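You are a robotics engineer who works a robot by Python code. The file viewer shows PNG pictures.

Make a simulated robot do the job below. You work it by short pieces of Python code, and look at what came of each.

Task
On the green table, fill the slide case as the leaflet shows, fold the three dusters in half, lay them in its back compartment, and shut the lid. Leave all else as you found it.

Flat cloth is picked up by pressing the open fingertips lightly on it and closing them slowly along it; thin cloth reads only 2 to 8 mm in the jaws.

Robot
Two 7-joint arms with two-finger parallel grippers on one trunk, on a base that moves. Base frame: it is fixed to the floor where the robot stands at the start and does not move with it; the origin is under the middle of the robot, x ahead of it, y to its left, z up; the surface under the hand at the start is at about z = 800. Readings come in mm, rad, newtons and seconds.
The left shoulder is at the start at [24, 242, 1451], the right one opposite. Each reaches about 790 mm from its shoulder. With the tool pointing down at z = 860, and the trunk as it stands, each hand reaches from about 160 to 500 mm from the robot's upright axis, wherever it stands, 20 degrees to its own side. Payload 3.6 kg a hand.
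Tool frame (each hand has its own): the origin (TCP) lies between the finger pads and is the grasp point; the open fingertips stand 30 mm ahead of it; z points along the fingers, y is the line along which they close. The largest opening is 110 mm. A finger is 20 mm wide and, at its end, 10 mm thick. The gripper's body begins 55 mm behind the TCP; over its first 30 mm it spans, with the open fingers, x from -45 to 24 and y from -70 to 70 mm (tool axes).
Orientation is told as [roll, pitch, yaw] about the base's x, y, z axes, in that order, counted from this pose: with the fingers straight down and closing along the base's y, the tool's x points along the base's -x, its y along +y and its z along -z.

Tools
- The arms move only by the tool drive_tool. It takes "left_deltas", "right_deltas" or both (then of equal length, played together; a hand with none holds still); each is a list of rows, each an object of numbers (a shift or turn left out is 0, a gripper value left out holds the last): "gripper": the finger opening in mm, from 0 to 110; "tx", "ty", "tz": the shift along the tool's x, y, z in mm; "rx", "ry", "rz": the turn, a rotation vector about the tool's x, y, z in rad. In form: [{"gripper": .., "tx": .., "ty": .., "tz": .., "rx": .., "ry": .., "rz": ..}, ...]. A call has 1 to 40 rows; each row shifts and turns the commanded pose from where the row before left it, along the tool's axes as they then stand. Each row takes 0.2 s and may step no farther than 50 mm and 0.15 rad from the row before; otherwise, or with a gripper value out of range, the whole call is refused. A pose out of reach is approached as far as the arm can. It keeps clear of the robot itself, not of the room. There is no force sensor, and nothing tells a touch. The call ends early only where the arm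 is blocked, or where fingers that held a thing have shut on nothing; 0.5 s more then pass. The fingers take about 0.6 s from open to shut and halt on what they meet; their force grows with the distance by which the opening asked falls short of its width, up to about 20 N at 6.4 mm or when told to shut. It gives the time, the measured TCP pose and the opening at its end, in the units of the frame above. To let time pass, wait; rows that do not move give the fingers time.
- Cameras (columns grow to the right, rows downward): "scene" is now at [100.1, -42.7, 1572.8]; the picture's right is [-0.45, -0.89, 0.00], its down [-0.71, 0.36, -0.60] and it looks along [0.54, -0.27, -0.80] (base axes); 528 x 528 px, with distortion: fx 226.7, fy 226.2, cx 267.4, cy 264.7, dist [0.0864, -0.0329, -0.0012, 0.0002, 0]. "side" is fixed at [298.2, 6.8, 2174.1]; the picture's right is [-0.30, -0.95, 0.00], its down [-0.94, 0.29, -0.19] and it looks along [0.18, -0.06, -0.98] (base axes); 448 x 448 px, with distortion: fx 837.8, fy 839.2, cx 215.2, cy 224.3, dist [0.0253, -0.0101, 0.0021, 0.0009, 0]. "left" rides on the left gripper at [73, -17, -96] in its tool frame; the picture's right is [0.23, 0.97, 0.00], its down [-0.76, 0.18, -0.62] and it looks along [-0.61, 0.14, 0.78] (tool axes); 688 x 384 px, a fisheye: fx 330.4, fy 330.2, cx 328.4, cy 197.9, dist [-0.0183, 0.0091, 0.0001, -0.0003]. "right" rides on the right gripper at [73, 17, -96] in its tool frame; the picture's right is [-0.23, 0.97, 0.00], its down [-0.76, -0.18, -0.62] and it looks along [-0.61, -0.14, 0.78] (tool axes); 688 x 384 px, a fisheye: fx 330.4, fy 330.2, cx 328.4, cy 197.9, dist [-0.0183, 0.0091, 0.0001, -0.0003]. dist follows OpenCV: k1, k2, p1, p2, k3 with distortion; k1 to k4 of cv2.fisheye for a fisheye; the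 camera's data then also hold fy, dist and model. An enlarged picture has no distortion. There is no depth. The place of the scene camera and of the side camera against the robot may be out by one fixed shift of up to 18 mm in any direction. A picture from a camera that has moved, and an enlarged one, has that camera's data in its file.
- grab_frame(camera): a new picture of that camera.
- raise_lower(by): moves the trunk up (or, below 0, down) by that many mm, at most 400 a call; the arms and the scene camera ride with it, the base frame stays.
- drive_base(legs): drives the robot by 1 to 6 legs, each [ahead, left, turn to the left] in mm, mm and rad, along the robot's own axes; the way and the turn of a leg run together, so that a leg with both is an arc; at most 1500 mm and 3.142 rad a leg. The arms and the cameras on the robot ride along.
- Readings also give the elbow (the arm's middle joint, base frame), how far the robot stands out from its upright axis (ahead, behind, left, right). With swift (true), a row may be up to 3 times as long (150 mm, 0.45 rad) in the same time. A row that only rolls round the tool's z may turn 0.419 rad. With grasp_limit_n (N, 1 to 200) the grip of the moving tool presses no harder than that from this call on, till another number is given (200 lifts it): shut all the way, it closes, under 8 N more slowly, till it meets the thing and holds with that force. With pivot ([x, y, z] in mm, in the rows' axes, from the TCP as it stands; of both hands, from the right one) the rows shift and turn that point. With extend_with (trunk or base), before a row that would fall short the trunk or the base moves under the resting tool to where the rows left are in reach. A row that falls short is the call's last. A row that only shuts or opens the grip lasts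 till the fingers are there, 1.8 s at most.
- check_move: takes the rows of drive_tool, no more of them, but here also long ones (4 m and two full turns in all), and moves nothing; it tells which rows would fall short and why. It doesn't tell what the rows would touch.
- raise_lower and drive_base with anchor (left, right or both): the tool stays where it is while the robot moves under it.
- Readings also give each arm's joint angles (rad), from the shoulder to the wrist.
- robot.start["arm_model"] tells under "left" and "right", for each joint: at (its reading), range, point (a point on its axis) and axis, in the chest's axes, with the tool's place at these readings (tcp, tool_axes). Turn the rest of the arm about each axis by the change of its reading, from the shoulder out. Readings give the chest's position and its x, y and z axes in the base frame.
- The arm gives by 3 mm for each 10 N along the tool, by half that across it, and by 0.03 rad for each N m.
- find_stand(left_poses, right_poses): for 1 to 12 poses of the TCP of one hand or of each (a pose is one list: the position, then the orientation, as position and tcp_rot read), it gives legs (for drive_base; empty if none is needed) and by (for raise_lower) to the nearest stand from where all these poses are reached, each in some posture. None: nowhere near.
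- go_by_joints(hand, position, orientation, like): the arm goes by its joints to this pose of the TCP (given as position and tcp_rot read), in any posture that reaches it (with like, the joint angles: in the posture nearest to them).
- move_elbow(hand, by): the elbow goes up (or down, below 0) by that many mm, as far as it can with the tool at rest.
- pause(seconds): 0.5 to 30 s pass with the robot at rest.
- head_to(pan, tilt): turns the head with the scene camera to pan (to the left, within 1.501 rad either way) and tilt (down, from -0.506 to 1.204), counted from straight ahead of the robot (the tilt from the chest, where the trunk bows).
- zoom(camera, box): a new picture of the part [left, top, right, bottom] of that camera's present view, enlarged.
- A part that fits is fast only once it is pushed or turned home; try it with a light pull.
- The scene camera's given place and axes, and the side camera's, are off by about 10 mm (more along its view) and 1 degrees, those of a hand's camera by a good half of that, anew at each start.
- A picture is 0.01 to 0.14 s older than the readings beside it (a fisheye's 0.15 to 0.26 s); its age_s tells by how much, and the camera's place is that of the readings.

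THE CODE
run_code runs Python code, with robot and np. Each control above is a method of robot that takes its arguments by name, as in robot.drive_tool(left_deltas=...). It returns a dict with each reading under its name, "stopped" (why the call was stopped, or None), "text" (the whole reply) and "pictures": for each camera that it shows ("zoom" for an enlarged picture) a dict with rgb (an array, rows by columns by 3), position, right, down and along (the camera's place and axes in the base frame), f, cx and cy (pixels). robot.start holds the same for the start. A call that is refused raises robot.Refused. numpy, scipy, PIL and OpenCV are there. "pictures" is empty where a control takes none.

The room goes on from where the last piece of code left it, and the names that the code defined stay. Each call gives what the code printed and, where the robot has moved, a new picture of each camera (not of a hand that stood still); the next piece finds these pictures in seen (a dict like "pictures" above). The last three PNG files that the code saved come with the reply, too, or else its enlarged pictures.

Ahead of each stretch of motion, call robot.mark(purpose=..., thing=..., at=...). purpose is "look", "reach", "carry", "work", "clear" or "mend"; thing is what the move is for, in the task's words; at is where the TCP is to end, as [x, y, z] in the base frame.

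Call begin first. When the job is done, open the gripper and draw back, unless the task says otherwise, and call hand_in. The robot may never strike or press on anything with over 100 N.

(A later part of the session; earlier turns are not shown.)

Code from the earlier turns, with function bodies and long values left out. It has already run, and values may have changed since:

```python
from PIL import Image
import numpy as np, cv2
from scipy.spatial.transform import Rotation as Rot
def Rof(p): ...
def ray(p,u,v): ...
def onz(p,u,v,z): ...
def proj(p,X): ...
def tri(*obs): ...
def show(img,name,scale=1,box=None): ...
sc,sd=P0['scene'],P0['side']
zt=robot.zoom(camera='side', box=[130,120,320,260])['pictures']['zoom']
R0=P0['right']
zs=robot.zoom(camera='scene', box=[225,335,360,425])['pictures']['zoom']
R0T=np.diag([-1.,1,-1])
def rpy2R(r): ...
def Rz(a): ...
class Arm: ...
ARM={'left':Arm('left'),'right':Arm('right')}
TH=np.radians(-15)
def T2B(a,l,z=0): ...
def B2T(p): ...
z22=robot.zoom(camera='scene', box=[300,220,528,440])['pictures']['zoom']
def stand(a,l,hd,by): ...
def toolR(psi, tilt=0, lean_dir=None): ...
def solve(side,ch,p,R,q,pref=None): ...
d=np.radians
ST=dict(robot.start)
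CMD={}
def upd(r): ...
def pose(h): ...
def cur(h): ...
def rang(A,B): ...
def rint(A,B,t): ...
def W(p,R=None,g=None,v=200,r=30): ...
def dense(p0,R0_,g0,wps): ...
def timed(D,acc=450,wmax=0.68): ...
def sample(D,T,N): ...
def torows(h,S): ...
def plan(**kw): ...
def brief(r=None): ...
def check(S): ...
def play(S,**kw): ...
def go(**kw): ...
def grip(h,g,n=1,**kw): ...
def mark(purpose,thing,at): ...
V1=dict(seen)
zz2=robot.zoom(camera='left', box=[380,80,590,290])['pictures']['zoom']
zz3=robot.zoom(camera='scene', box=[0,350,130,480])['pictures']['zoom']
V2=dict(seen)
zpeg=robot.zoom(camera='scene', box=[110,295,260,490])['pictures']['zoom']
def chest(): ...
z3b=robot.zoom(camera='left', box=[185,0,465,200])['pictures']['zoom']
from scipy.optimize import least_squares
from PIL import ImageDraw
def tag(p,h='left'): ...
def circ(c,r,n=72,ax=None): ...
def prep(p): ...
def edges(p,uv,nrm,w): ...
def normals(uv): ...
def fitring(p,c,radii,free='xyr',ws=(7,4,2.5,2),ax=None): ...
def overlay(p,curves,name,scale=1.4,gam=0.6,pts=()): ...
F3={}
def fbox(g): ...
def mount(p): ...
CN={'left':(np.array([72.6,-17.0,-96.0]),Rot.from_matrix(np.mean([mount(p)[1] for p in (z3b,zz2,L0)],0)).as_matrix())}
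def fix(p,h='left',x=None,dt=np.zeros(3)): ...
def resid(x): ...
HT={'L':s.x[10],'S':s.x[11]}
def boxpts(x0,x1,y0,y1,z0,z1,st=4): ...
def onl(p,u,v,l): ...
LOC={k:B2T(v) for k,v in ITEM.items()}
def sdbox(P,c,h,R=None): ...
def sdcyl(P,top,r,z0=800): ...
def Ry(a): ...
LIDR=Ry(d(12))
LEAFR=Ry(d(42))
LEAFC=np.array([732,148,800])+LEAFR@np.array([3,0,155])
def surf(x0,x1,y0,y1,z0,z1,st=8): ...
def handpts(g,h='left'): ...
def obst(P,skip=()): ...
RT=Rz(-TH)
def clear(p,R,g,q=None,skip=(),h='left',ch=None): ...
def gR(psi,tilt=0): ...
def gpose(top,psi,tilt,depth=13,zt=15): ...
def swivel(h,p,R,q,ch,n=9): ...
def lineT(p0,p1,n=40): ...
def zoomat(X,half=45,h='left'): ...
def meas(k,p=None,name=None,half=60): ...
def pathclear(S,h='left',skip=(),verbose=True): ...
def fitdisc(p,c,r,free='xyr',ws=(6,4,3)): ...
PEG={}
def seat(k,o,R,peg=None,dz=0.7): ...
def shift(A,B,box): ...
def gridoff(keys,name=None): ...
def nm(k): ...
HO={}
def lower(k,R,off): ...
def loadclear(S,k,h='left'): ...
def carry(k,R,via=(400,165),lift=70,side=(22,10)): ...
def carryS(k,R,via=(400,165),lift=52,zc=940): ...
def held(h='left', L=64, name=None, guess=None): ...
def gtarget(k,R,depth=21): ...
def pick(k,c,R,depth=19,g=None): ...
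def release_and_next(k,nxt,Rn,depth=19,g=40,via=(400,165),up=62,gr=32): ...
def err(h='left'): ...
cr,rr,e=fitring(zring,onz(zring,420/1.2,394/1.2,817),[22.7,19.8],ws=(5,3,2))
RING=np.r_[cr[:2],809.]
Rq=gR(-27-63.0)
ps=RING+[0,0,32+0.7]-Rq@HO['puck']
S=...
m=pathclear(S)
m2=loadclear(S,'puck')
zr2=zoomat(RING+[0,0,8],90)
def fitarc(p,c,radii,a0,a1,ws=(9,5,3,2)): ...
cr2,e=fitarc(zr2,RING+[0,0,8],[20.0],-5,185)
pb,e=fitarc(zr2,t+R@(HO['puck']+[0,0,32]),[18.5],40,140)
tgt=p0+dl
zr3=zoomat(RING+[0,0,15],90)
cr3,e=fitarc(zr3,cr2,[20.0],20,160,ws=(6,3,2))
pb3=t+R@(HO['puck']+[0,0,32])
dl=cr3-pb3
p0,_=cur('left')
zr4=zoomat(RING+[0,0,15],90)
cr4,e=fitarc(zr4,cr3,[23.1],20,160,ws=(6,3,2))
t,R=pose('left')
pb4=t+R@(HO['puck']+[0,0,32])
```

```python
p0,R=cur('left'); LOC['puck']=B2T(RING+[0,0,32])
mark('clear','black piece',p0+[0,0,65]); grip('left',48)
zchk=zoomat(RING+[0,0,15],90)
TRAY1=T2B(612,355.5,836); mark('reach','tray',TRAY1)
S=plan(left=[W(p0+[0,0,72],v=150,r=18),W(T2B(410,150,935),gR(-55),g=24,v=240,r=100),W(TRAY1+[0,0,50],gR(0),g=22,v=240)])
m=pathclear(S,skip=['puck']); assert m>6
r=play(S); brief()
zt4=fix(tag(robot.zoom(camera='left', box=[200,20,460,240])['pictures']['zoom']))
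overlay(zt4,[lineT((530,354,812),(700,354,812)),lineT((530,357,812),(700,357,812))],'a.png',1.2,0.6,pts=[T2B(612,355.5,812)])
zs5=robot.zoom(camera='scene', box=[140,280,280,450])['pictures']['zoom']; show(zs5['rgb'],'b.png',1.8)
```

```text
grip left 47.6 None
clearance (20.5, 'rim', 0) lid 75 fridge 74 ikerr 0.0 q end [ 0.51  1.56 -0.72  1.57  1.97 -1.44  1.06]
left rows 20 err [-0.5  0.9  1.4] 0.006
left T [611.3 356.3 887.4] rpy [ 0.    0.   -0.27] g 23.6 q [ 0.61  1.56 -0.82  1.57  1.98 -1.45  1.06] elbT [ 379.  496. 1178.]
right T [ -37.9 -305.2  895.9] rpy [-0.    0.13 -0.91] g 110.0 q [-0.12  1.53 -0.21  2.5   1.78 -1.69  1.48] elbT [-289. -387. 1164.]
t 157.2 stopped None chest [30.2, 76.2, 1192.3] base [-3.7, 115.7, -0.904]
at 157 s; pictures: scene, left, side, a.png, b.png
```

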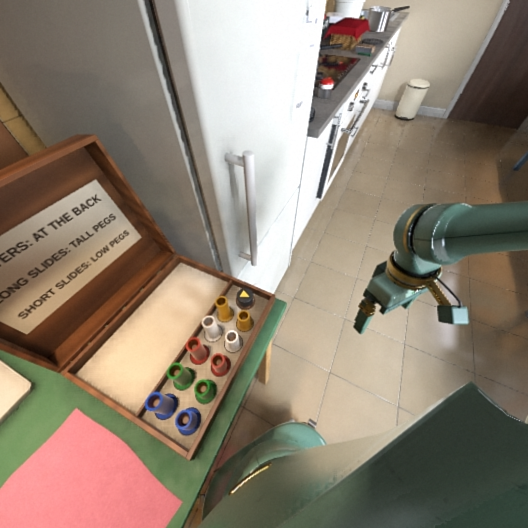

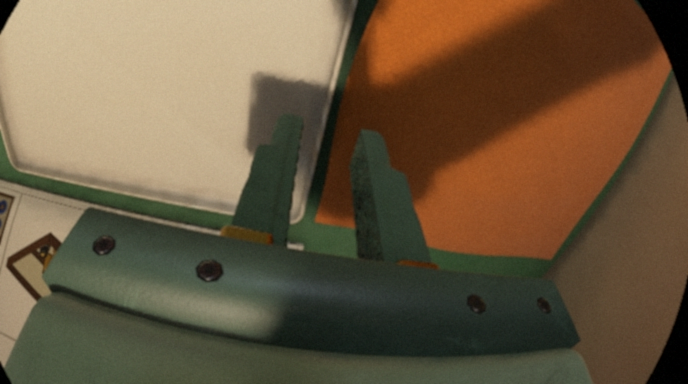

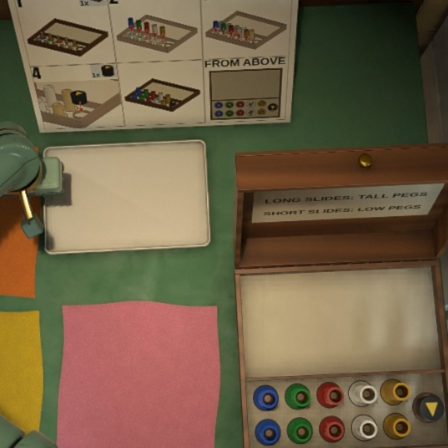

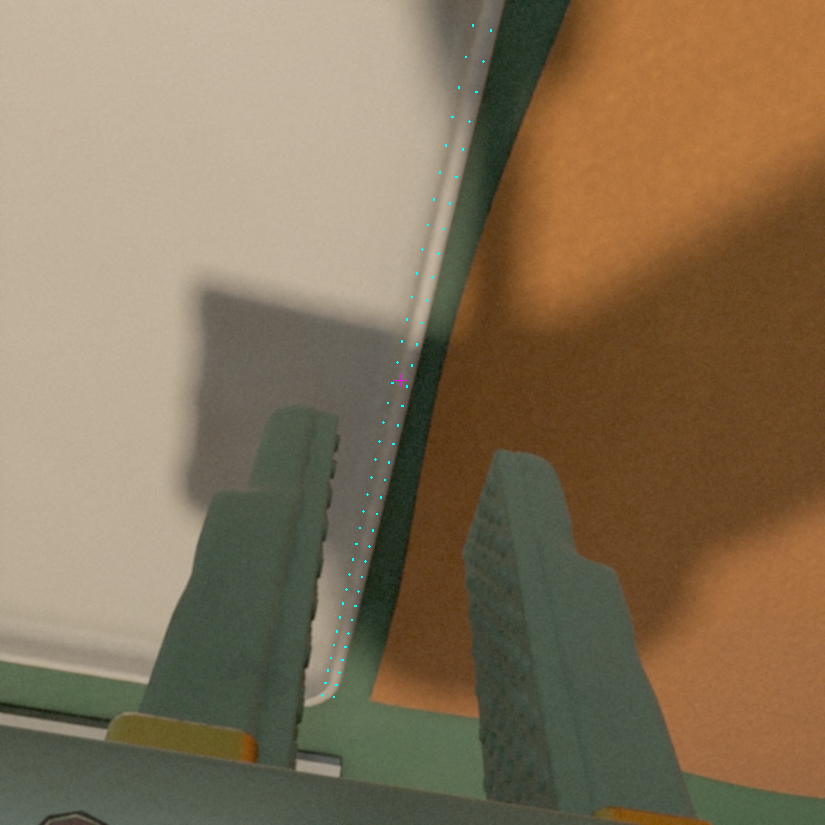

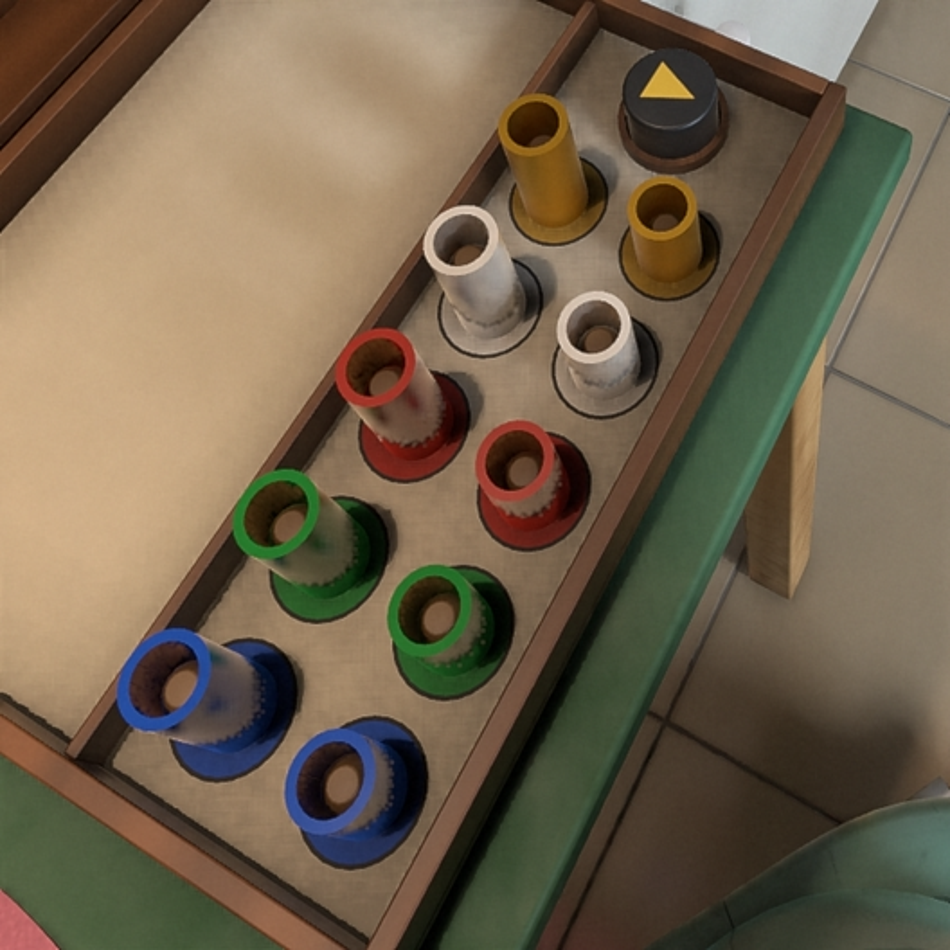

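```python
zor=fix(tag(dict(seen['left'])))
TRAY1=T2B(612.5,356,835.3)
play(plan(left=[W(TRAY1+[0,0,20],g=18,v=110,r=8),W(TRAY1,v=60)])); grip('left',0)
assert ST['left_gripper_width']>1.5
mark('work','tray',T2B(612.5,189,835.3))
r=go(left=[W(T2B(612.5,189,835.3),v=100)]); brief()
mark('clear','tray',T2B(612,190,880)); grip('left',20)
zt5=robot.zoom(camera='side', box=[130,120,320,260])['pictures']['zoom']
print('tray corner',shift(zt,zt5,(385,88,425,122)))
```

```text
left rows 4 err [-1.1  0.9  2.1] 0.008
grip left 2.4 None
left rows 10 err [-0.5 -0.1  1.8] 0.003
left T [612.  188.7 837.1] rpy [ 0.    0.   -0.26] g 2.6 q [ 0.84  1.09 -0.88  1.51  1.75 -1.73  1.48] elbT [ 425.  405. 1076.]
right T [ -37.9 -305.3  895.8] rpy [-0.    0.13 -0.91] g 110.0 q [-0.12  1.53 -0.21  2.5   1.78 -1.69  1.48] elbT [-289. -387. 1164.]
t 161.3 stopped None chest [30.2, 76.0, 1192.2] base [-3.7, 115.7, -0.904]
grip left 19.6 None
tray corner (array([ 2.1 , -2.16], dtype=float32), 0.994)
at 162 s; pictures: scene, left, side, 256_zoom.png
```

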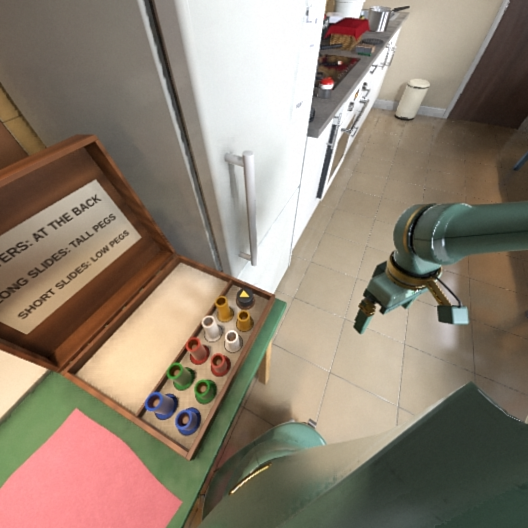

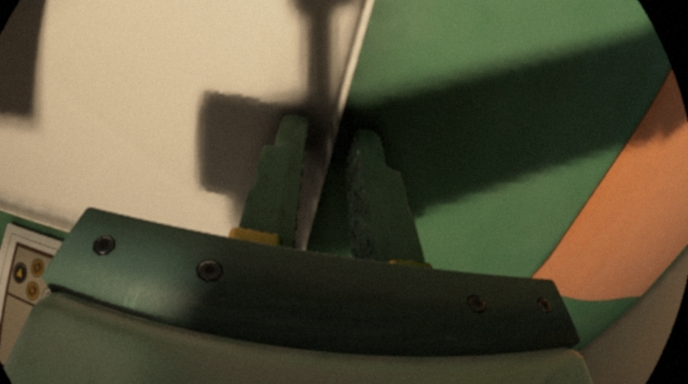

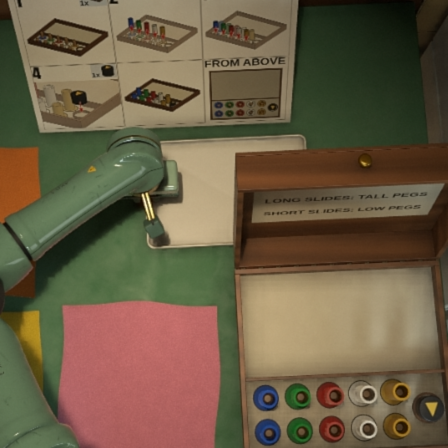

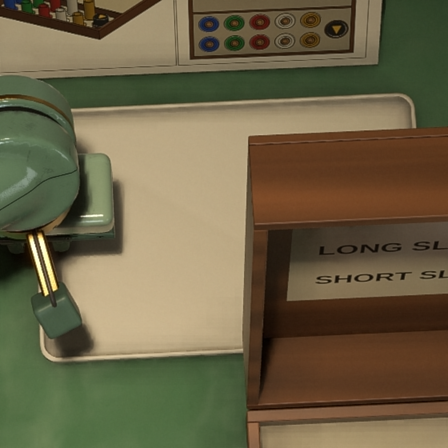

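```python
def adj(p,x):
    q=dict(p); Rc=Rof(p); q['position']=p['position']+Rc@x[:3]; RR=Rc@Rot.from_rotvec(x[3:6]).as_matrix(); q['right'],q['down'],q['along']=RR.T; return q
oA={'bL':(94,276),'gL':(158,260),'rL':(220,244),'wL':(282,230),'yL':(341,215),'bS':(106,351),'gS':(173,334),'rS':(238,318),'wS':(301,301),'yS':(364,286)}
oB={'bL':(153,399),'gL':(207,314),'rL':(255,239),'wL':(298,173),'yL':(335,114),'bS':(220,445),'gS':(271,354),'rS':(316,275),'wS':(356,205),'yS':(392,143)}
obsS=[]
for p,oo in((zs,oA),(zpeg,oB)):
    for k,(u,v) in oo.items():
        c,r_,e=fitdisc(p,onz(p,u,v,809),19.6,ws=(3,2)); obsS.append((p,proj(p,c)[0],PEG[k]))
for k,(u,v) in {'gS':(232,281),'gL':(112,219),'bL':(189,128),'yS':(241,172)}.items():
    obsS.append((zz3,np.array([u,v]),np.r_[onz(fix(z3b),*proj(z3b,F3[k][0])[0],HT[k[1]])]))
s=least_squares(lambda x:np.r_[np.concatenate([(proj(adj(p,x),X)[0]-uv)*(p['position'][2]-809)/p['f']/1.5 for p,uv,X in obsS]),x[:3]/15,x[3:]/0.02],np.zeros(6))
SC=s.x; print('scene corr',SC[:3],np.degrees(SC[3:]),'rms mm',np.sqrt(np.mean(s.fun[:-6]**2))*1.5)
sc2=adj(sc,SC)
def duster_outline(p,col,z=801.5):
    hsv=cv2.cvtColor(p['rgb'],cv2.COLOR_RGB2HSV).astype(int); h,s_,v=hsv[...,0],hsv[...,1],hsv[...,2]
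    m={'pink':((h>160)|(h<4))&(s_>60),'yellow':(h>18)&(h<32)&(s_>150),'orange':(h>6)&(h<17)&(s_>140)&(v>120)}[col]
    return m
def ortho(p,a0=100,a1=780,l0=-340,l1=720,z=801.5,s=1.0):
    A,L=np.meshgrid(np.arange(a1,a0,-s),np.arange(l1,l0,-s),indexing='ij'); X=np.c_[A.ravel(),L.ravel(),np.full(A.size,z)]@Rz(TH).T
    uv=proj(p,X).astype('float32').reshape(*A.shape,2); bad=(((X-p['position'])@p['along'])/np.linalg.norm(X-p['position'],axis=1)<0.45).reshape(A.shape); uv[bad]=-10
    return cv2.remap(p['rgb'],uv[...,0],uv[...,1],cv2.INTER_CUBIC)
def gridimg(im,a1,l1,s=1.0,step=50):
    im=Image.fromarray(im); dr=ImageDraw.Draw(im,'RGBA')
    for a_ in range(int(a1//step*step),-200,-step):
        y=(a1-a_)/s; dr.line([0,y,im.width,y],fill=(255,255,255,60)); dr.text((2,y),str(a_),fill=(0,255,255))
    for l_ in range(int(l1//step*step),-500,-step):
        x=(l1-l_)/s; dr.line([x,0,x,im.height],fill=(255,255,255,60)); dr.text((x+2,2),str(l_),fill=(0,255,255))
    return im
gridimg(ortho(sc2),780,720).save('a.png')
for n,(u,v) in dict(bar1=(135,470),bar2=(131,510)).items(): print(n,B2T(onz(sc2,u,v,0)))
print('table BL',B2T(onz(sc2,77,251,800)))
gridimg(ortho(zor,380,780,200,720,s=0.6),780,720,0.6).save('b.png')
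gridimg(ortho(fix(dict(V1['left'],tool=zz2['tool'])),100,500,0,420,s=0.6),500,420,0.6).save('c.png')
```

```text
scene corr [-16.5    0.99  -6.9 ] [ 1.93  0.8  -0.22] rms mm 1.554739856061739
bar1 [190.14 637.     0.  ]
bar2 [ 47.66 636.     0.  ]
table BL [959.27 660.73 800.  ]
at 162 s; pictures: a.png, b.png, c.png
```

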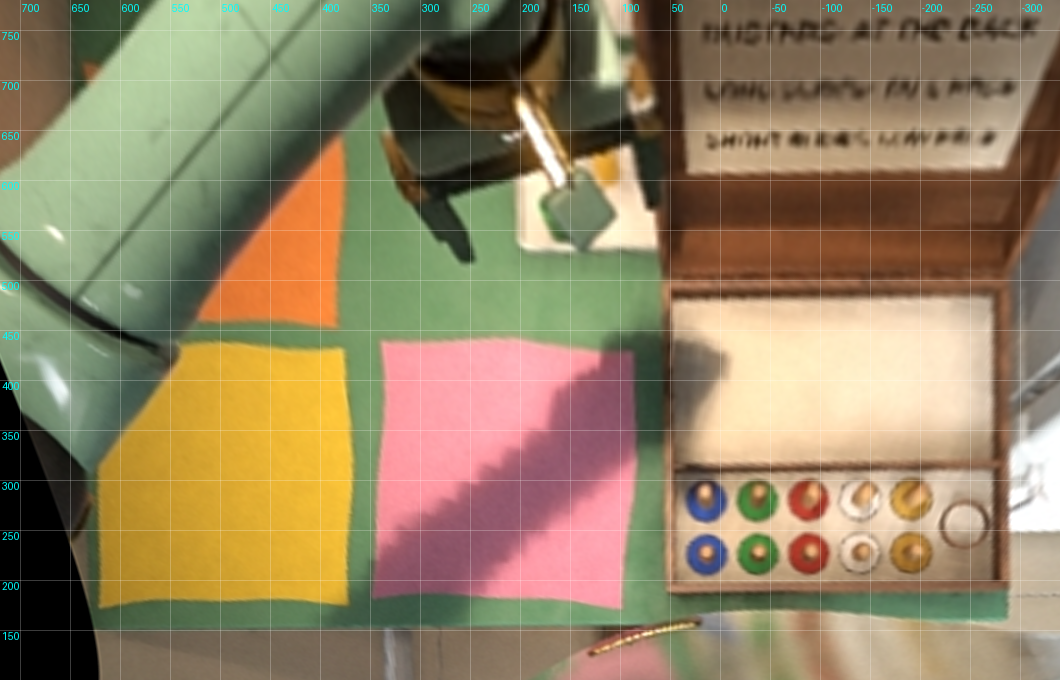

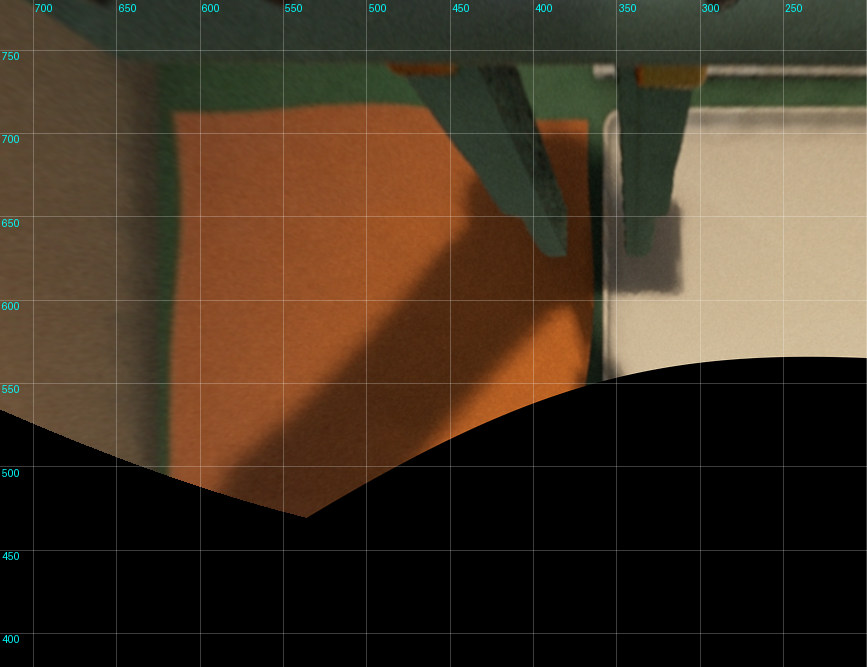

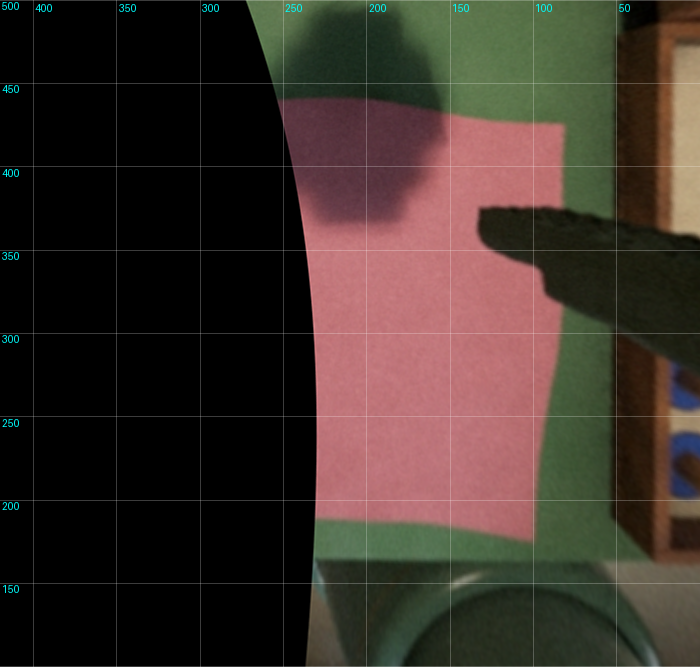

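```python
zf1=adj(robot.zoom(camera='scene', box=[150,100,330,300])['pictures']['zoom'],SC)
show(zf1['rgb'],'a.png',1.6); show(V2['scene']['rgb'],'b.png',4,(150,100,330,330)); show(z22['rgb'],'c.png',1.6)
```

```text
at 162 s; pictures: a.png, b.png, c.png
```

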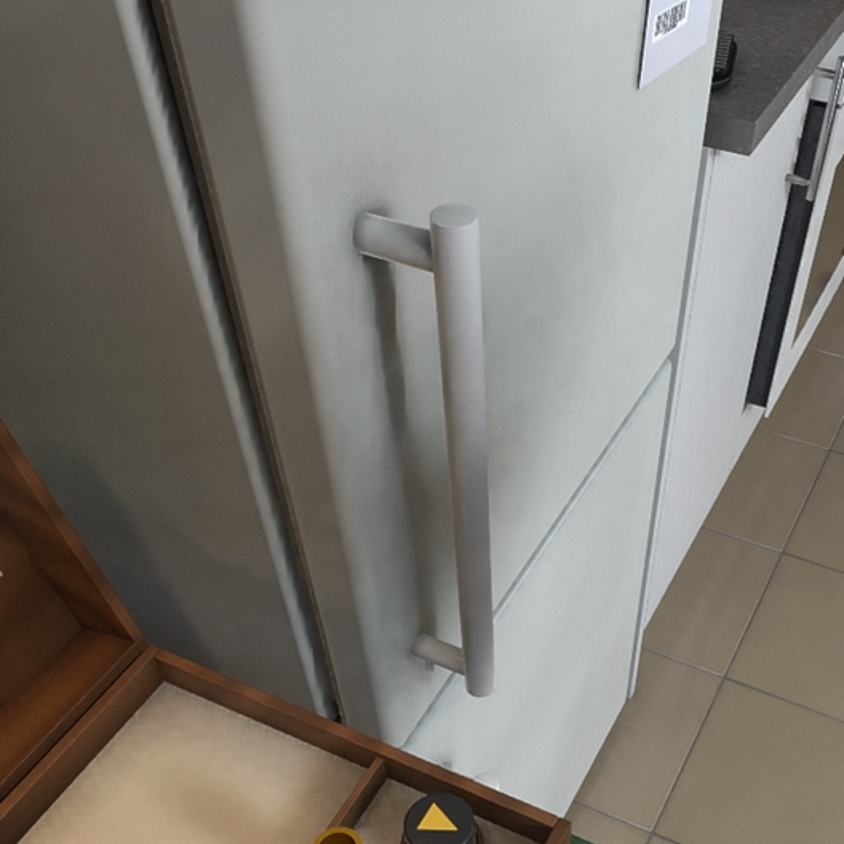

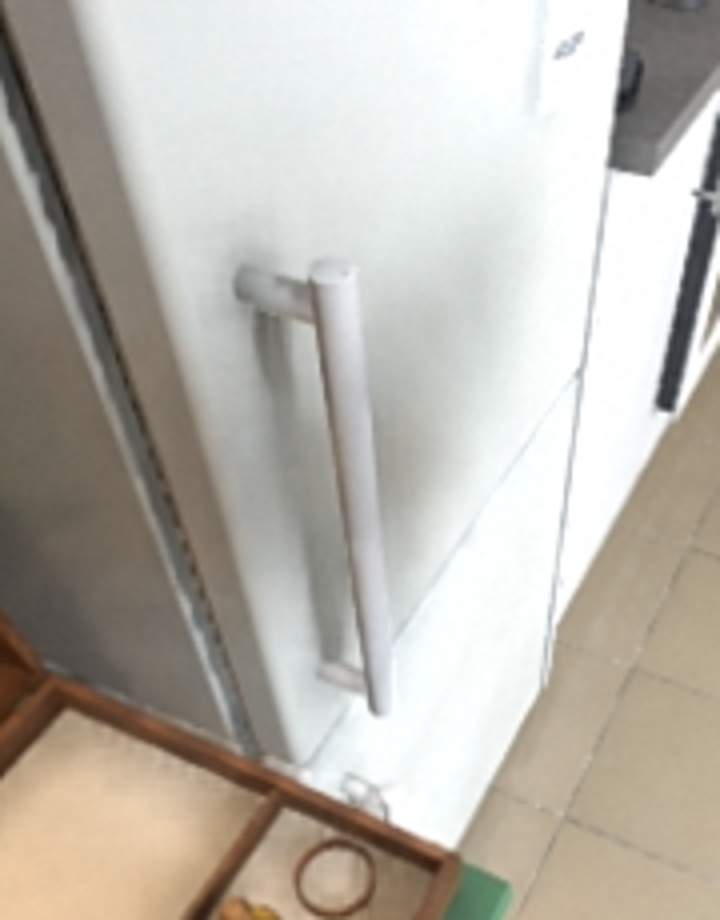

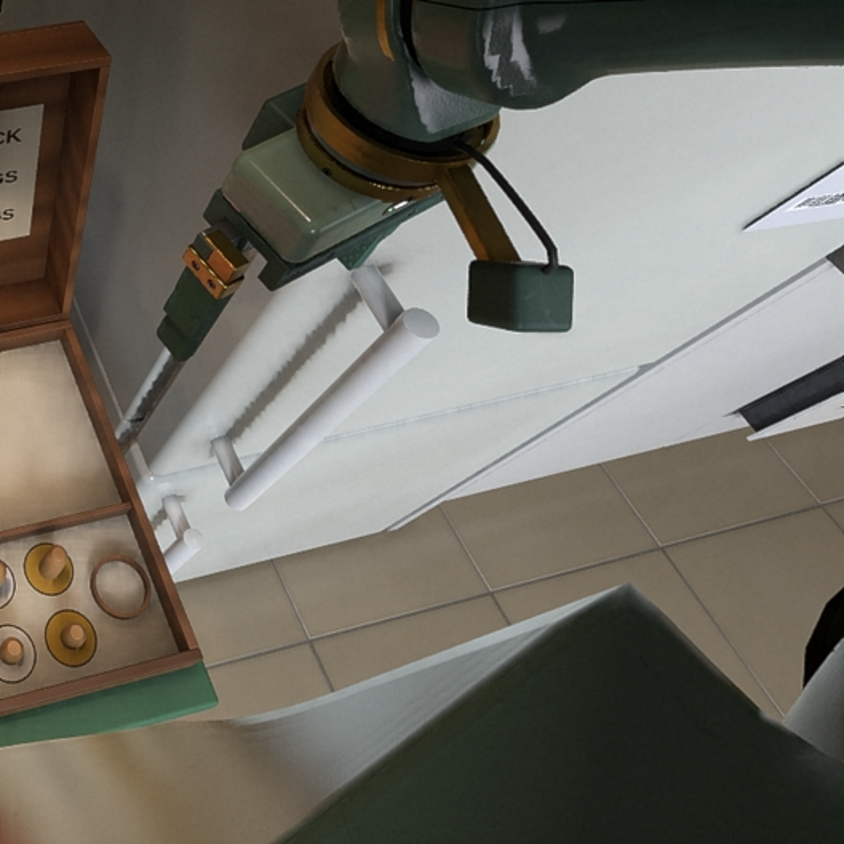

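```python
a22=adj(z22,SC)
for n,a_,b_ in[('handle top',(454,215),(421,325)),('post root',(364,232),(364,272)),('post2 root',(420,645),(220,443)),('handle bottom',(481,688),(235,500))]:
    X,e=tri((zf1,a_[0]/1.6,a_[1]/1.6),(a22,b_[0]/1.6,b_[1]/1.6)); print(n,B2T(X),e)
def ona(p,u,v,a_):
    o,dd=ray(p,u,v); o=B2T(o); dd=B2T(dd); return o+dd*(a_-o[0])/dd[0]
for a_ in(335,345): print('door edge',ona(zf1,268/1.6,150/1.6,a_),ona(zf1,350/1.6,600/1.6,a_))
print('lid top right',tri((adj(sc,SC),327,229),(adj(V1['scene'],SC),127,237)), 'knob',B2T(tri((adj(sc,SC),269,233),(adj(V1['scene'],SC),69,281))[0]))
```

```text
handle top [ 298.51 -376.29 1114.99] [3.5, 3.5]
post root [ 349.26 -379.27 1094.83] [3.2, 3.2]
post2 root [ 349.72 -379.47  806.52] [0.3, 0.3]
handle bottom [ 304.71 -381.32  782.25] [1.0, 1.0]
door edge [ 335.   -301.86 1160.85] [ 335.   -299.64  930.82]
door edge [ 345.   -313.63 1154.67] [ 345.   -311.32  915.48]
lid top right (array([ 392.9 , -334.39, 1217.82]), [1.0, 1.0]) knob [ 569.53 -107.17 1131.53]
at 162 s; pictures: none, as the robot has not moved
```

```python
def obst(P,skip=()):
    o={'lid':np.min([sdbox(P,np.array([479.5,0,831])+LIDR@np.array(c_),np.array(h_),LIDR) for c_,h_ in(([52,-117,148],[4,165,148]),([28,44,148],[28,4,148]),([28,-278,148],[28,4,148]),([28,-117,4],[28,165,4]),([28,-117,292],[28,165,4]))],0),
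       'leaf':sdbox(P,LEAFC,np.array([3,217,155]),LEAFR),'table':sdbox(P,np.array([540,175,778]),np.array([380,460,22])),
       'fridge':np.minimum(sdbox(P,np.array([700,-668,900]),np.array([352,352,900])),sdbox(P,np.array([320,-378,950]),np.array([31,11,168]))),'wall':630-P[:,1],
       'rim':np.min([sdbox(P,np.array(c_),np.array(h_)) for c_,h_ in(([332,44,815],[148,4,16]),([332,-279,815],[148,4,16]),([188,-117,815],[4,165,16]),([476,-117,815],[4,165,16]),([306,-117,812],[3,165,15]))],0),
       'tray':sdbox(P,np.array([617,52,806]),np.array([95,140,6]))}
    o['slides']=np.min([sdcyl(P,v,19 if k=='puck' else 13) for k,v in LOC.items()],0)
    for k in skip: o.pop(k,None)
    return o
def chest_at(a,l,hd,z=1301,bow=0.0124):
    R=Rz(TH+d(hd))@Ry(bow); return T2B(a,l,z)+Rz(TH+d(hd))@np.array([8+360*np.sin(bow-0.0124),1,0]),R
def armpts(h,p,R,g,q,ch):
    H=handpts(g,h); J=ARM[h].fk(q)[2]@ch[1].T+ch[0]; t=np.linspace(0,1,12)[:,None]
    return np.vstack([H[:,:3]@R.T+p,J[3]*(1-t)+J[5]*t,J[1]*(1-t)+J[3]*t]),np.r_[H[:,3],[43]*12,[52]*12],J
from scipy.spatial.distance import cdist
def sim(S,Q,chs,skip=('table',),label='',every=1):
    N=len(list(S.values())[0]); res={}; Q={h:np.array(q) for h,q in Q.items()}; emax=0; hh=1e9
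    for i in range(N):
        ch=chs[i] if isinstance(chs,list) else chs; PP={}
        for h in S:
            p,R,g=S[h][i]; Q[h],e1,e2=solve(h,ch,p,R,Q[h]); emax=max(emax,e1,e2*300)
            P,rad,J=armpts(h,p,R,g,Q[h],ch); PP[h]=(P,rad)
            for k,v in obst(P@RT.T,skip).items(): res[h[0]+':'+k]=min(res.get(h[0]+':'+k,1e9),float((v-rad).min()))
            res[h+'elb']=B2T(J[3]).round()
        if len(PP)==2:
            (A,ra),(B,rb)=PP.values(); hh=min(hh,(cdist(A,B)-ra[:,None]-rb[None]).min())
    print(label,'N',N,'ikerr',round(emax,1),'hands',round(hh),{k:round(v) for k,v in res.items() if 'elb' not in k and v<90})
    for h in S: print('   ',h,Q[h],'elb',res[h+'elb'])
    return Q
def seg(p0,R0_,g0,wps,N=None):
    D,T=timed(dense(p0,R0_,g0,wps)); return sample(D,T,N or max(1,int(np.ceil(T[-1]/0.2))))
def hR(psi,front=0,left=0):
    # tool down with yaw psi (table frame), its top leaning to the table's front / left by so many degrees
    return Rz(TH)@Rot.from_rotvec([-d(left),0,0]).as_matrix()@Ry(-d(front))@Rz(d(psi))@R0T
def tip(a,l,z,R): return T2B(a,l,z)-R[:,2]*30
print(B2T(-hR(90,15,10)[:,2]))
A0=B2T(np.r_[ST['robot x, y, heading'][:2],0]); print(A0)
Q={h:ST[h+'_joint angles'] for h in('left','right')}
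pl,Rl=cur('left'); pr,Rr=pose('right')
c1=chest_at(A0[0],A0[1],-36.8); pl1=pl+[0,0,110]; pr1=pr+[0,0,110]
Q=sim({'left':[(pl1,Rl,20)],'right':[(pr1,Rr,110)]},Q,c1,label='raised')
RL=hR(-90); RR_=hR(90); pA=T2B(311,306,890)
for name,mid in(('direct',pA),('part',T2B(400,250,900))):
    Q1=sim({'left':seg(pl1,Rl,20,[W(mid,RL,g=50)])},Q,c1,label=name)
    chs=[chest_at(A0[0],A0[1],x) for x in np.linspace(-36.8,-10,10)]
    Q1=sim({'left':[(mid,RL,50)]*10},Q1,chs,label='turn')
    Q1=sim({'left':seg(mid,RL,50,[W(pA-[0,0,60],RL,g=50)])},Q1,chs[-1],label='down')
```

```text
[-0.26  0.17  0.95]
[-33.52 110.8    0.  ]
raised N 1 ikerr 0.0 hands 379 {'l:lid': 81}
    left [ 0.84  0.95 -0.92  1.28  1.72 -1.76  1.4 ] elb [ 405.  387. 1178.]
    right [ 0.07  1.26 -0.35  2.37  1.95 -2.08  1.57] elb [-305. -354. 1199.]
direct N 14 ikerr 0.0 hands 1000000000 {'l:lid': 85, 'l:wall': 50, 'l:tray': 87}
    left [ 0.13  1.53 -1.15  2.36  0.99 -1.12  0.49] elb [ 333.  528. 1265.]
turn N 10 ikerr 0.0 hands 1000000000 {'l:wall': 9}
    left [ 0.52  0.95 -1.09  2.08  1.41 -1.76  0.16] elb [ 185.  562. 1131.]
down N 4 ikerr 0.0 hands 1000000000 {'l:wall': 18}
    left [ 0.44  0.88 -1.11  1.91  1.25 -1.6   0.04] elb [ 175.  547. 1106.]
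part N 14 ikerr 0.0 hands 1000000000 {'l:lid': 84, 'l:wall': 75, 'l:tray': 84}
    left [ 0.34  1.36 -1.    2.13  1.39 -1.36  0.28] elb [ 349.  503. 1221.]
turn N 10 ikerr 0.0 hands 1000000000 {'l:wall': 66}
    left [ 0.72  0.69 -1.09  1.74  1.53 -1.87  0.1 ] elb [ 242.  491. 1115.]
down N 5 ikerr 0.0 hands 1000000000 {'l:wall': 31}
    left [ 0.43  0.87 -1.11  1.91  1.25 -1.6   0.04] elb [ 175.  547. 1105.]
at 162 s; pictures: none, as the robot has not moved
```

```python
def both(PS,**kw):
    TD={h:timed(dense(*PS[h],w)) for h,w in kw.items()}; N=max(1,int(np.ceil(max(T[-1] for D,T in TD.values())/0.2)))
    S={h:sample(D,T,N) for h,(D,T) in TD.items()}
    for h in S: PS[h]=S[h][-1]
    return S
ZS=1350; dz=ZS-1192
Q={h:ST[h+'_joint angles'] for h in('left','right')}
c1=chest_at(A0[0],A0[1],-36.8,ZS); pl1=pl+[0,0,dz]; pr1=pr+[0,0,dz]
for t in(0.3,0.6,1): Q=sim({'left':[(pl+[0,0,dz*t],Rl,20)],'right':[(pr+[0,0,dz*t],Rr,110)]},Q,chest_at(A0[0],A0[1],-36.8,1192+dz*t,max(0.0124,0.143-t*dz*0.002)),label='raised')
mid=T2B(420,240,930)
Q.update(sim({'left':seg(pl1,Rl,20,[W(mid,hR(-60),g=50)])},{'left':Q['left']},c1,label='mid'))
chs=[chest_at(A0[0]+t*(-5-A0[0]),A0[1]+t*(75-A0[1]),-36.8+t*26.8,ZS) for t in np.linspace(0,1,10)]
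rel=c1[1].T@(pr1-c1[0]); relR=c1[1].T@Rr
Q=sim({'left':[(mid,hR(-60),50)]*10,'right':[(c[0]+c[1]@rel,c[1]@relR,110) for c in chs]},Q,chs,label='turn')
cP=chs[-1]; PS={'left':(mid,hR(-60),50),'right':(cP[0]+cP[1]@rel,cP[1]@relR,110)}; print(B2T(PS['right'][0]))
Q=sim(both(PS,left=[W(tip(311,306,860,RL),RL,g=50)],right=[W(T2B(290,-60,990),hR(45),r=80),W(tip(304,122,860,RR_),RR_,g=50)]),Q,cP,label='above')
Q=sim(both(PS,left=[W(tip(311,306,800,RL))],right=[W(tip(304,122,800,RR_))]),Q,cP,label='pinch')
Q=sim(both(PS,left=[W(tip(311,306,960,RL),g=3)],right=[W(tip(304,122,960,RR_),g=3)]),Q,cP,label='lift')
RL2=hR(-90,12,0); RR2=hR(90,12,10)
Q=sim(both(PS,left=[W(tip(400,184,960,RL2),RL2,r=60),W(tip(470,-15,950,RL2),RL2)],right=[W(tip(400,0,960,RR2),RR2,r=60),W(tip(470,-199,950,RR2),RR2)]),Q,cP,label='over')
RL3=hR(-90,5,0); RR3=hR(90,5,10)
Q=sim(both(PS,left=[W(tip(345,-15,815,RL3),RL3)],right=[W(tip(345,-199,815,RR3),RR3)]),Q,cP,label='lay')
Q2=sim(both(PS,left=[W(tip(350,-15,900,RL3),r=40),W(tip(330,420,860,RL),RL,g=100)],right=[W(tip(350,-199,900,RR3),r=40),W(tip(300,0,900,RR_),RR_)]),Q,cP,label='to yellow')
Q2=sim(both(PS,left=[W(tip(302,400,800,RL),RL,g=100)]),{'left':Q2['left']},cP,label='yellow')
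Q2=sim(both(PS,left=[W(tip(480,460,800,RL),RL,g=100)]),{'left':Q2['left']},cP,label='orange')
```

```text
raised N 1 ikerr 0.0 hands 379 {'l:lid': 83, 'l:tray': 41}
    left [ 0.83  0.99 -0.91  1.35  1.73 -1.75  1.42] elb [ 411.  392. 1117.]
    right [ 0.01  1.3  -0.29  2.41  1.92 -2.02  1.55] elb [-304. -360. 1146.]
raised N 1 ikerr 0.0 hands 379 {'l:lid': 81, 'l:tray': 88}
    left [ 0.84  0.95 -0.92  1.28  1.72 -1.76  1.4 ] elb [ 405.  386. 1164.]
    right [ 0.06  1.26 -0.35  2.36  1.95 -2.08  1.56] elb [-305. -353. 1183.]
raised N 1 ikerr 0.0 hands 379 {'l:lid': 81}
    left [ 0.84  0.95 -0.92  1.28  1.72 -1.76  1.4 ] elb [ 405.  386. 1227.]
    right [ 0.06  1.26 -0.35  2.36  1.95 -2.08  1.56] elb [-305. -353. 1247.]
mid N 10 ikerr 0.0 hands 1000000000 {'l:lid': 83, 'l:wall': 88}
    left [ 0.37  1.28 -1.    2.02  1.4  -1.37  0.74] elb [ 352.  490. 1249.]
turn N 10 ikerr 0.0 hands 379 {'l:wall': 83, 'r:fridge': 72}
    left [ 0.67  0.76 -1.09  1.75  1.47 -1.78  0.55] elb [ 256.  474. 1164.]
    right [ 0.06  1.26 -0.35  2.36  1.95 -2.08  1.56] elb [ -38. -462. 1247.]
[ 178.58 -298.51 1053.8 ]
above N 15 ikerr 0.0 hands 86 {'l:wall': 32, 'r:fridge': 75, 'r:rim': 54, 'r:slides': 43}
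    left [ 0.4   1.03 -1.15  2.03  1.22 -1.51  0.04] elb [ 188.  546. 1185.]
    right [ 0.5  -0.16 -1.19  1.31  1.06 -2.01  0.12] elb [ 143. -118. 1086.]
pinch N 4 ikerr 0.0 hands 86 {'l:wall': 35, 'r:rim': 62, 'r:slides': 40}
    left [ 0.35  0.93 -1.17  1.83  1.09 -1.36 -0.07] elb [ 183.  526. 1157.]
    right [ 0.5  -0.19 -1.26  1.08  0.94 -1.71 -0.05] elb [ 142. -108. 1088.]
lift N 6 ikerr 0.0 hands 86 {'l:wall': 11, 'r:rim': 62, 'r:slides': 53}
    left [ 0.55  1.17 -1.09  2.3   1.51 -1.74  0.21] elb [ 197.  567. 1231.]
    right [ 0.5  -0.21 -1.05  1.57  1.42 -2.6   0.5 ] elb [ 148. -105. 1092.]
over N 11 ikerr 0.0 hands 49 {'l:lid': 27, 'l:wall': 19, 'r:lid': 41, 'r:fridge': 37}
    left [ 0.93  0.04 -1.21  1.26  1.26 -1.9   0.28] elb [ 312.  252. 1167.]
    right [ 0.73  0.38 -0.86  1.48  1.17 -2.   -0.39] elb [ 170. -298. 1138.]
lay N 7 ikerr 0.0 hands 48 {'l:lid': 36, 'l:rim': 20, 'l:slides': 21, 'r:lid': 50, 'r:fridge': 37, 'r:rim': 19, 'r:slides': 18}
    left [ 0.66  0.03 -1.36  1.24  1.06 -1.66  0.31] elb [ 251.  256. 1104.]
    right [ 0.43  0.49 -0.96  1.55  0.97 -1.76 -0.38] elb [  88. -313. 1095.]
to yellow N 15 ikerr 0.0 hands 48 {'l:wall': -10, 'l:rim': 25, 'l:slides': 34, 'r:fridge': 44, 'r:rim': 22, 'r:slides': 24}
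    left [ 0.33  1.28 -1.08  1.91  1.3  -1.19 -0.35] elb [ 163.  588. 1246.]
    right [ 0.45  0.17 -1.04  1.76  1.31 -2.3   0.2 ] elb [ 118. -221. 1074.]
yellow N 4 ikerr 0.0 hands 1000000000 {'l:wall': -8}
    left [ 0.25  1.15 -1.13  1.81  1.12 -1.11 -0.3 ] elb [ 159.  571. 1205.]
orange N 7 ikerr 0.0 hands 1000000000 {'l:wall': 9}
    left [ 0.61  0.86 -1.04  1.03  1.52 -1.23 -0.95] elb [ 238.  501. 1173.]
at 162 s; pictures: none, as the robot has not moved
```

```python
def elbow_shift(h,q,ch,by):
    q=np.array(q,float); p,R,P,A=ARM[h].fk(q); z0=(ch[1]@P[3])[2]
    for it in range(400):
        pp,RR,P,A=ARM[h].fk(q); J=np.vstack([np.cross(A,pp-P).T/300,A.T]); n=np.linalg.svd(J)[2][-1]
        dzq=(ch[1]@(ARM[h].fk(q+1e-3*n)[2][3]-P[3]))[2]; e=z0+by-(ch[1]@P[3])[2]
        if abs(e)<3 or abs(dzq)<5e-3: break
        q,_,_=ARM[h].ik(p,R,q+0.015*n*np.sign(dzq*e))
    return q
for by in(-90,-130):
    print('=====',by)
    Q={'left':elbow_shift('left',[0.67,0.76,-1.09,1.75,1.47,-1.78,0.55],cP,by),'right':np.array([0.06,1.26,-0.35,2.36,1.95,-2.08,1.56])}
    PS={'left':(mid,hR(-60),50),'right':(cP[0]+cP[1]@rel,cP[1]@relR,110)}
    Q=sim(both(PS,left=[W(tip(311,306,860,RL),RL,g=50)]),{'left':Q['left']},cP,label='above')
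    Q=sim(both(PS,left=[W(tip(311,306,800,RL))]),Q,cP,label='pinch')
    Q=sim(both(PS,left=[W(tip(330,280,950,RL),g=3)]),Q,cP,label='lift')
    Q=sim(both(PS,left=[W(tip(400,184,960,RL2),RL2,r=60),W(tip(470,-15,950,RL2),RL2)]),Q,cP,label='over')
    Q=sim(both(PS,left=[W(tip(345,-15,815,RL3),RL3)]),Q,cP,label='lay')
    Q2=sim(both(PS,left=[W(tip(350,-15,900,RL3),r=40),W(tip(302,400,860,RL),RL,g=100)]),Q,cP,label='to yellow')
    Q2=sim(both(PS,left=[W(tip(302,400,800,RL),RL,g=100)]),Q2,cP,label='yellow')
    Q2=sim(both(PS,left=[W(tip(480,460,800,RL),RL,g=100)]),Q2,cP,label='orange')
```

```text
===== -90
above N 6 ikerr 0.0 hands 1000000000 {'l:wall': 83}
    left [-0.11  0.68 -0.41  2.03  1.18 -1.94 -0.17] elb [  93.  495. 1099.]
pinch N 4 ikerr 0.0 hands 1000000000 {'l:wall': 86}
    left [-0.11  0.61 -0.45  1.83  1.   -1.72 -0.35] elb [  87.  477. 1086.]
lift N 6 ikerr 0.0 hands 1000000000 {'l:wall': 84}
    left [ 0.1   0.72 -0.44  2.21  1.6  -2.36  0.24] elb [ 144.  494. 1109.]
over N 10 ikerr 0.0 hands 1000000000 {'l:lid': 27}
    left [ 0.72 -0.08 -0.86  1.26  1.   -2.08  0.14] elb [ 268.  226. 1127.]
lay N 7 ikerr 0.0 hands 1000000000 {'l:lid': 36, 'l:rim': 20, 'l:slides': 21}
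    left [ 0.46 -0.05 -1.04  1.24  0.83 -1.79  0.15] elb [ 202.  243. 1076.]
to yellow N 14 ikerr 0.0 hands 1000000000 {'l:wall': 7, 'l:rim': 25, 'l:slides': 35}
    left [-0.26  1.03 -0.35  2.01  1.24 -1.54 -0.37] elb [  90.  571. 1179.]
yellow N 4 ikerr 0.0 hands 1000000000 {'l:wall': 11}
    left [-0.22  0.89 -0.41  1.81  1.1  -1.43 -0.51] elb [  83.  544. 1143.]
orange N 7 ikerr 0.0 hands 1000000000 {'l:wall': 36}
    left [ 0.39  0.69 -0.45  1.03  1.25 -1.49 -1.01] elb [ 212.  474. 1128.]
===== -130
above N 6 ikerr 0.0 hands 1000000000 {}
    left [-0.22  0.32 -0.09  2.03  1.06 -2.19 -0.4 ] elb [  42.  411. 1054.]
pinch N 4 ikerr 0.0 hands 1000000000 {}
    left [-0.21  0.33 -0.16  1.83  0.88 -1.88 -0.56] elb [  44.  413. 1055.]
lift N 6 ikerr 0.0 hands 1000000000 {}
    left [-0.02  0.4  -0.18  2.21  1.71 -2.83  0.3 ] elb [ 103.  421. 1060.]
over N 10 ikerr 0.0 hands 1000000000 {'l:lid': 27}
    left [ 0.64 -0.16 -0.7   1.26  0.85 -2.12  0.04] elb [ 246.  207. 1116.]
lay N 7 ikerr 0.0 hands 1000000000 {'l:lid': 36, 'l:rim': 20, 'l:slides': 21}
    left [ 0.37 -0.11 -0.9   1.24  0.71 -1.82  0.06] elb [ 178.  232. 1069.]
to yellow N 14 ikerr 0.0 hands 1000000000 {'l:wall': 51, 'l:rim': 25, 'l:slides': 35}
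    left [-0.36  0.75 -0.07  2.01  1.22 -1.8  -0.48] elb [  46.  527. 1125.]
yellow N 4 ikerr 0.0 hands 1000000000 {'l:wall': 55}
    left [-0.32  0.65 -0.14  1.81  1.05 -1.63 -0.65] elb [  44.  502. 1104.]
orange N 7 ikerr 0.0 hands 1000000000 {'l:wall': 66}
    left [ 0.35  0.59 -0.22  1.03  1.11 -1.59 -1.06] elb [ 205.  454. 1110.]
at 162 s; pictures: none, as the robot has not moved
```

```python
mark('reach','pink duster',tip(311,306,800,RL))
r=upd(robot.raise_lower(by=158)); CMD.clear(); brief()
S=plan(left=[W(mid,hR(-60),g=50)]); sim(S,{'left':ST['left_joint angles']},chest()); r=play(S)
r=upd(robot.drive_base(legs=[[41,-22,0.468]],anchor='left')); CMD.clear(); brief()
r=upd(robot.head_to(pan=0.2,tilt=1.05))
```

```text
left T [611.4 189.  994.3] rpy [-0.    0.   -0.26] g 19.6 q [ 0.85  0.99 -0.94  1.33  1.74 -1.74  1.42] elbT [ 409.  392. 1230.]
right T [ -37.7 -305.4 1053.6] rpy [-0.    0.13 -0.9 ] g 110.0 q [ 0.36  1.42 -0.69  2.39  1.87 -1.82  1.49] elbT [-299. -372. 1294.]
t 164.5 stopped None chest [7.7, 104.5, 1349.7] base [-3.7, 115.7, -0.904]
 N 10 ikerr 0.0 hands 1000000000 {'l:lid': 84, 'l:wall': 89}
    left [ 0.4   1.3  -1.03  2.04  1.38 -1.35  0.76] elb [ 358.  489. 1253.]
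left rows 10 err [0.4 0.3 0. ] 0.005
left T [421.6 237.4 930.3] rpy [ 0.    0.   -1.32] g 50.4 q [ 0.7   0.78 -1.12  1.79  1.47 -1.77  0.57] elbT [ 266.  477. 1167.]
right T [ 176.7 -299.6 1053.8] rpy [-0.    0.13 -0.44] g 110.0 q [ 0.36  1.42 -0.69  2.4   1.87 -1.82  1.49] elbT [ -27. -475. 1294.]
t 171.4 stopped None chest [30.1, 68.6, 1349.8] base [17.4, 75.3, -0.443]
at 173 s; pictures: scene, right, left, side
```

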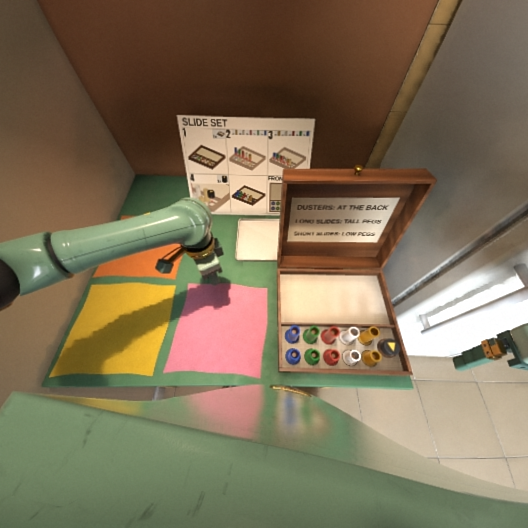

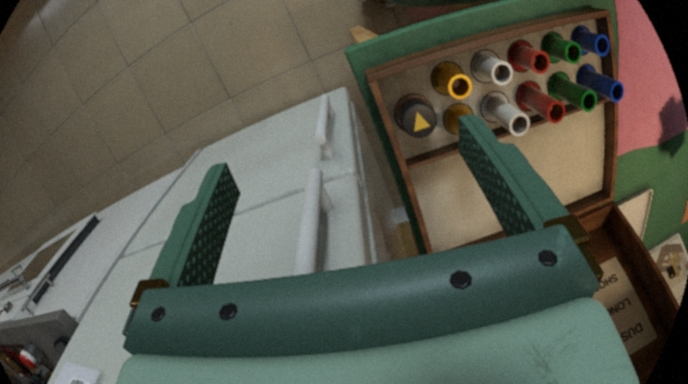

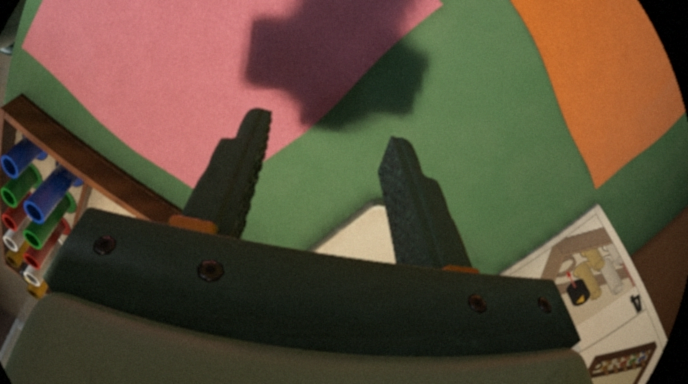

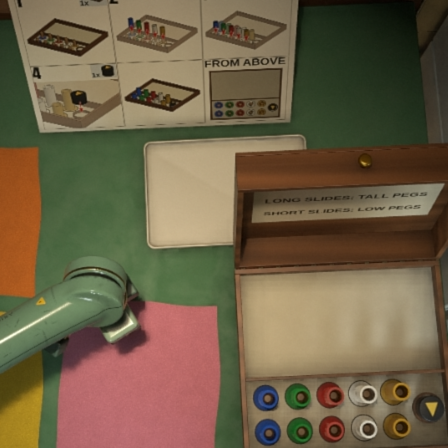

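```python
V5=dict(seen)
zr_a=tag(robot.zoom(camera='right', box=[120,130,290,340])['pictures']['zoom'],'right')
zr_b=tag(robot.zoom(camera='right', box=[410,90,610,310])['pictures']['zoom'],'right')
zr_c=tag(robot.zoom(camera='right', box=[380,10,640,160])['pictures']['zoom'],'right')
R0['tool']=(np.array([235.5,-337.6,1180.6]),rpy2R([0,0.01,-0.002]))
CN['right']=(np.array([72.6,17.0,-96.0]),Rot.from_matrix(np.mean([mount(p)[1] for p in (zr_a,R0)],0)).as_matrix()); print(mount(zr_a)[0],mount(R0)[0])
t,R=pose('right')
overlay(fix(zr_a,'right'),[c@R.T+t for c in fbox(110)],'a.png',1.4,0.5); overlay(fix(zr_b,'right'),[c@R.T+t for c in fbox(110)],'b.png',1.4,0.5)
zsc=adj(robot.zoom(camera='scene', box=[35,190,425,400])['pictures']['zoom'],SC)
gridimg(ortho(zsc),780,720).save('c.png')
```

```text
[ 72.15  15.52 -95.65] [ 72.79  15.86 -95.68]
at 173 s; pictures: a.png, b.png, c.png
```

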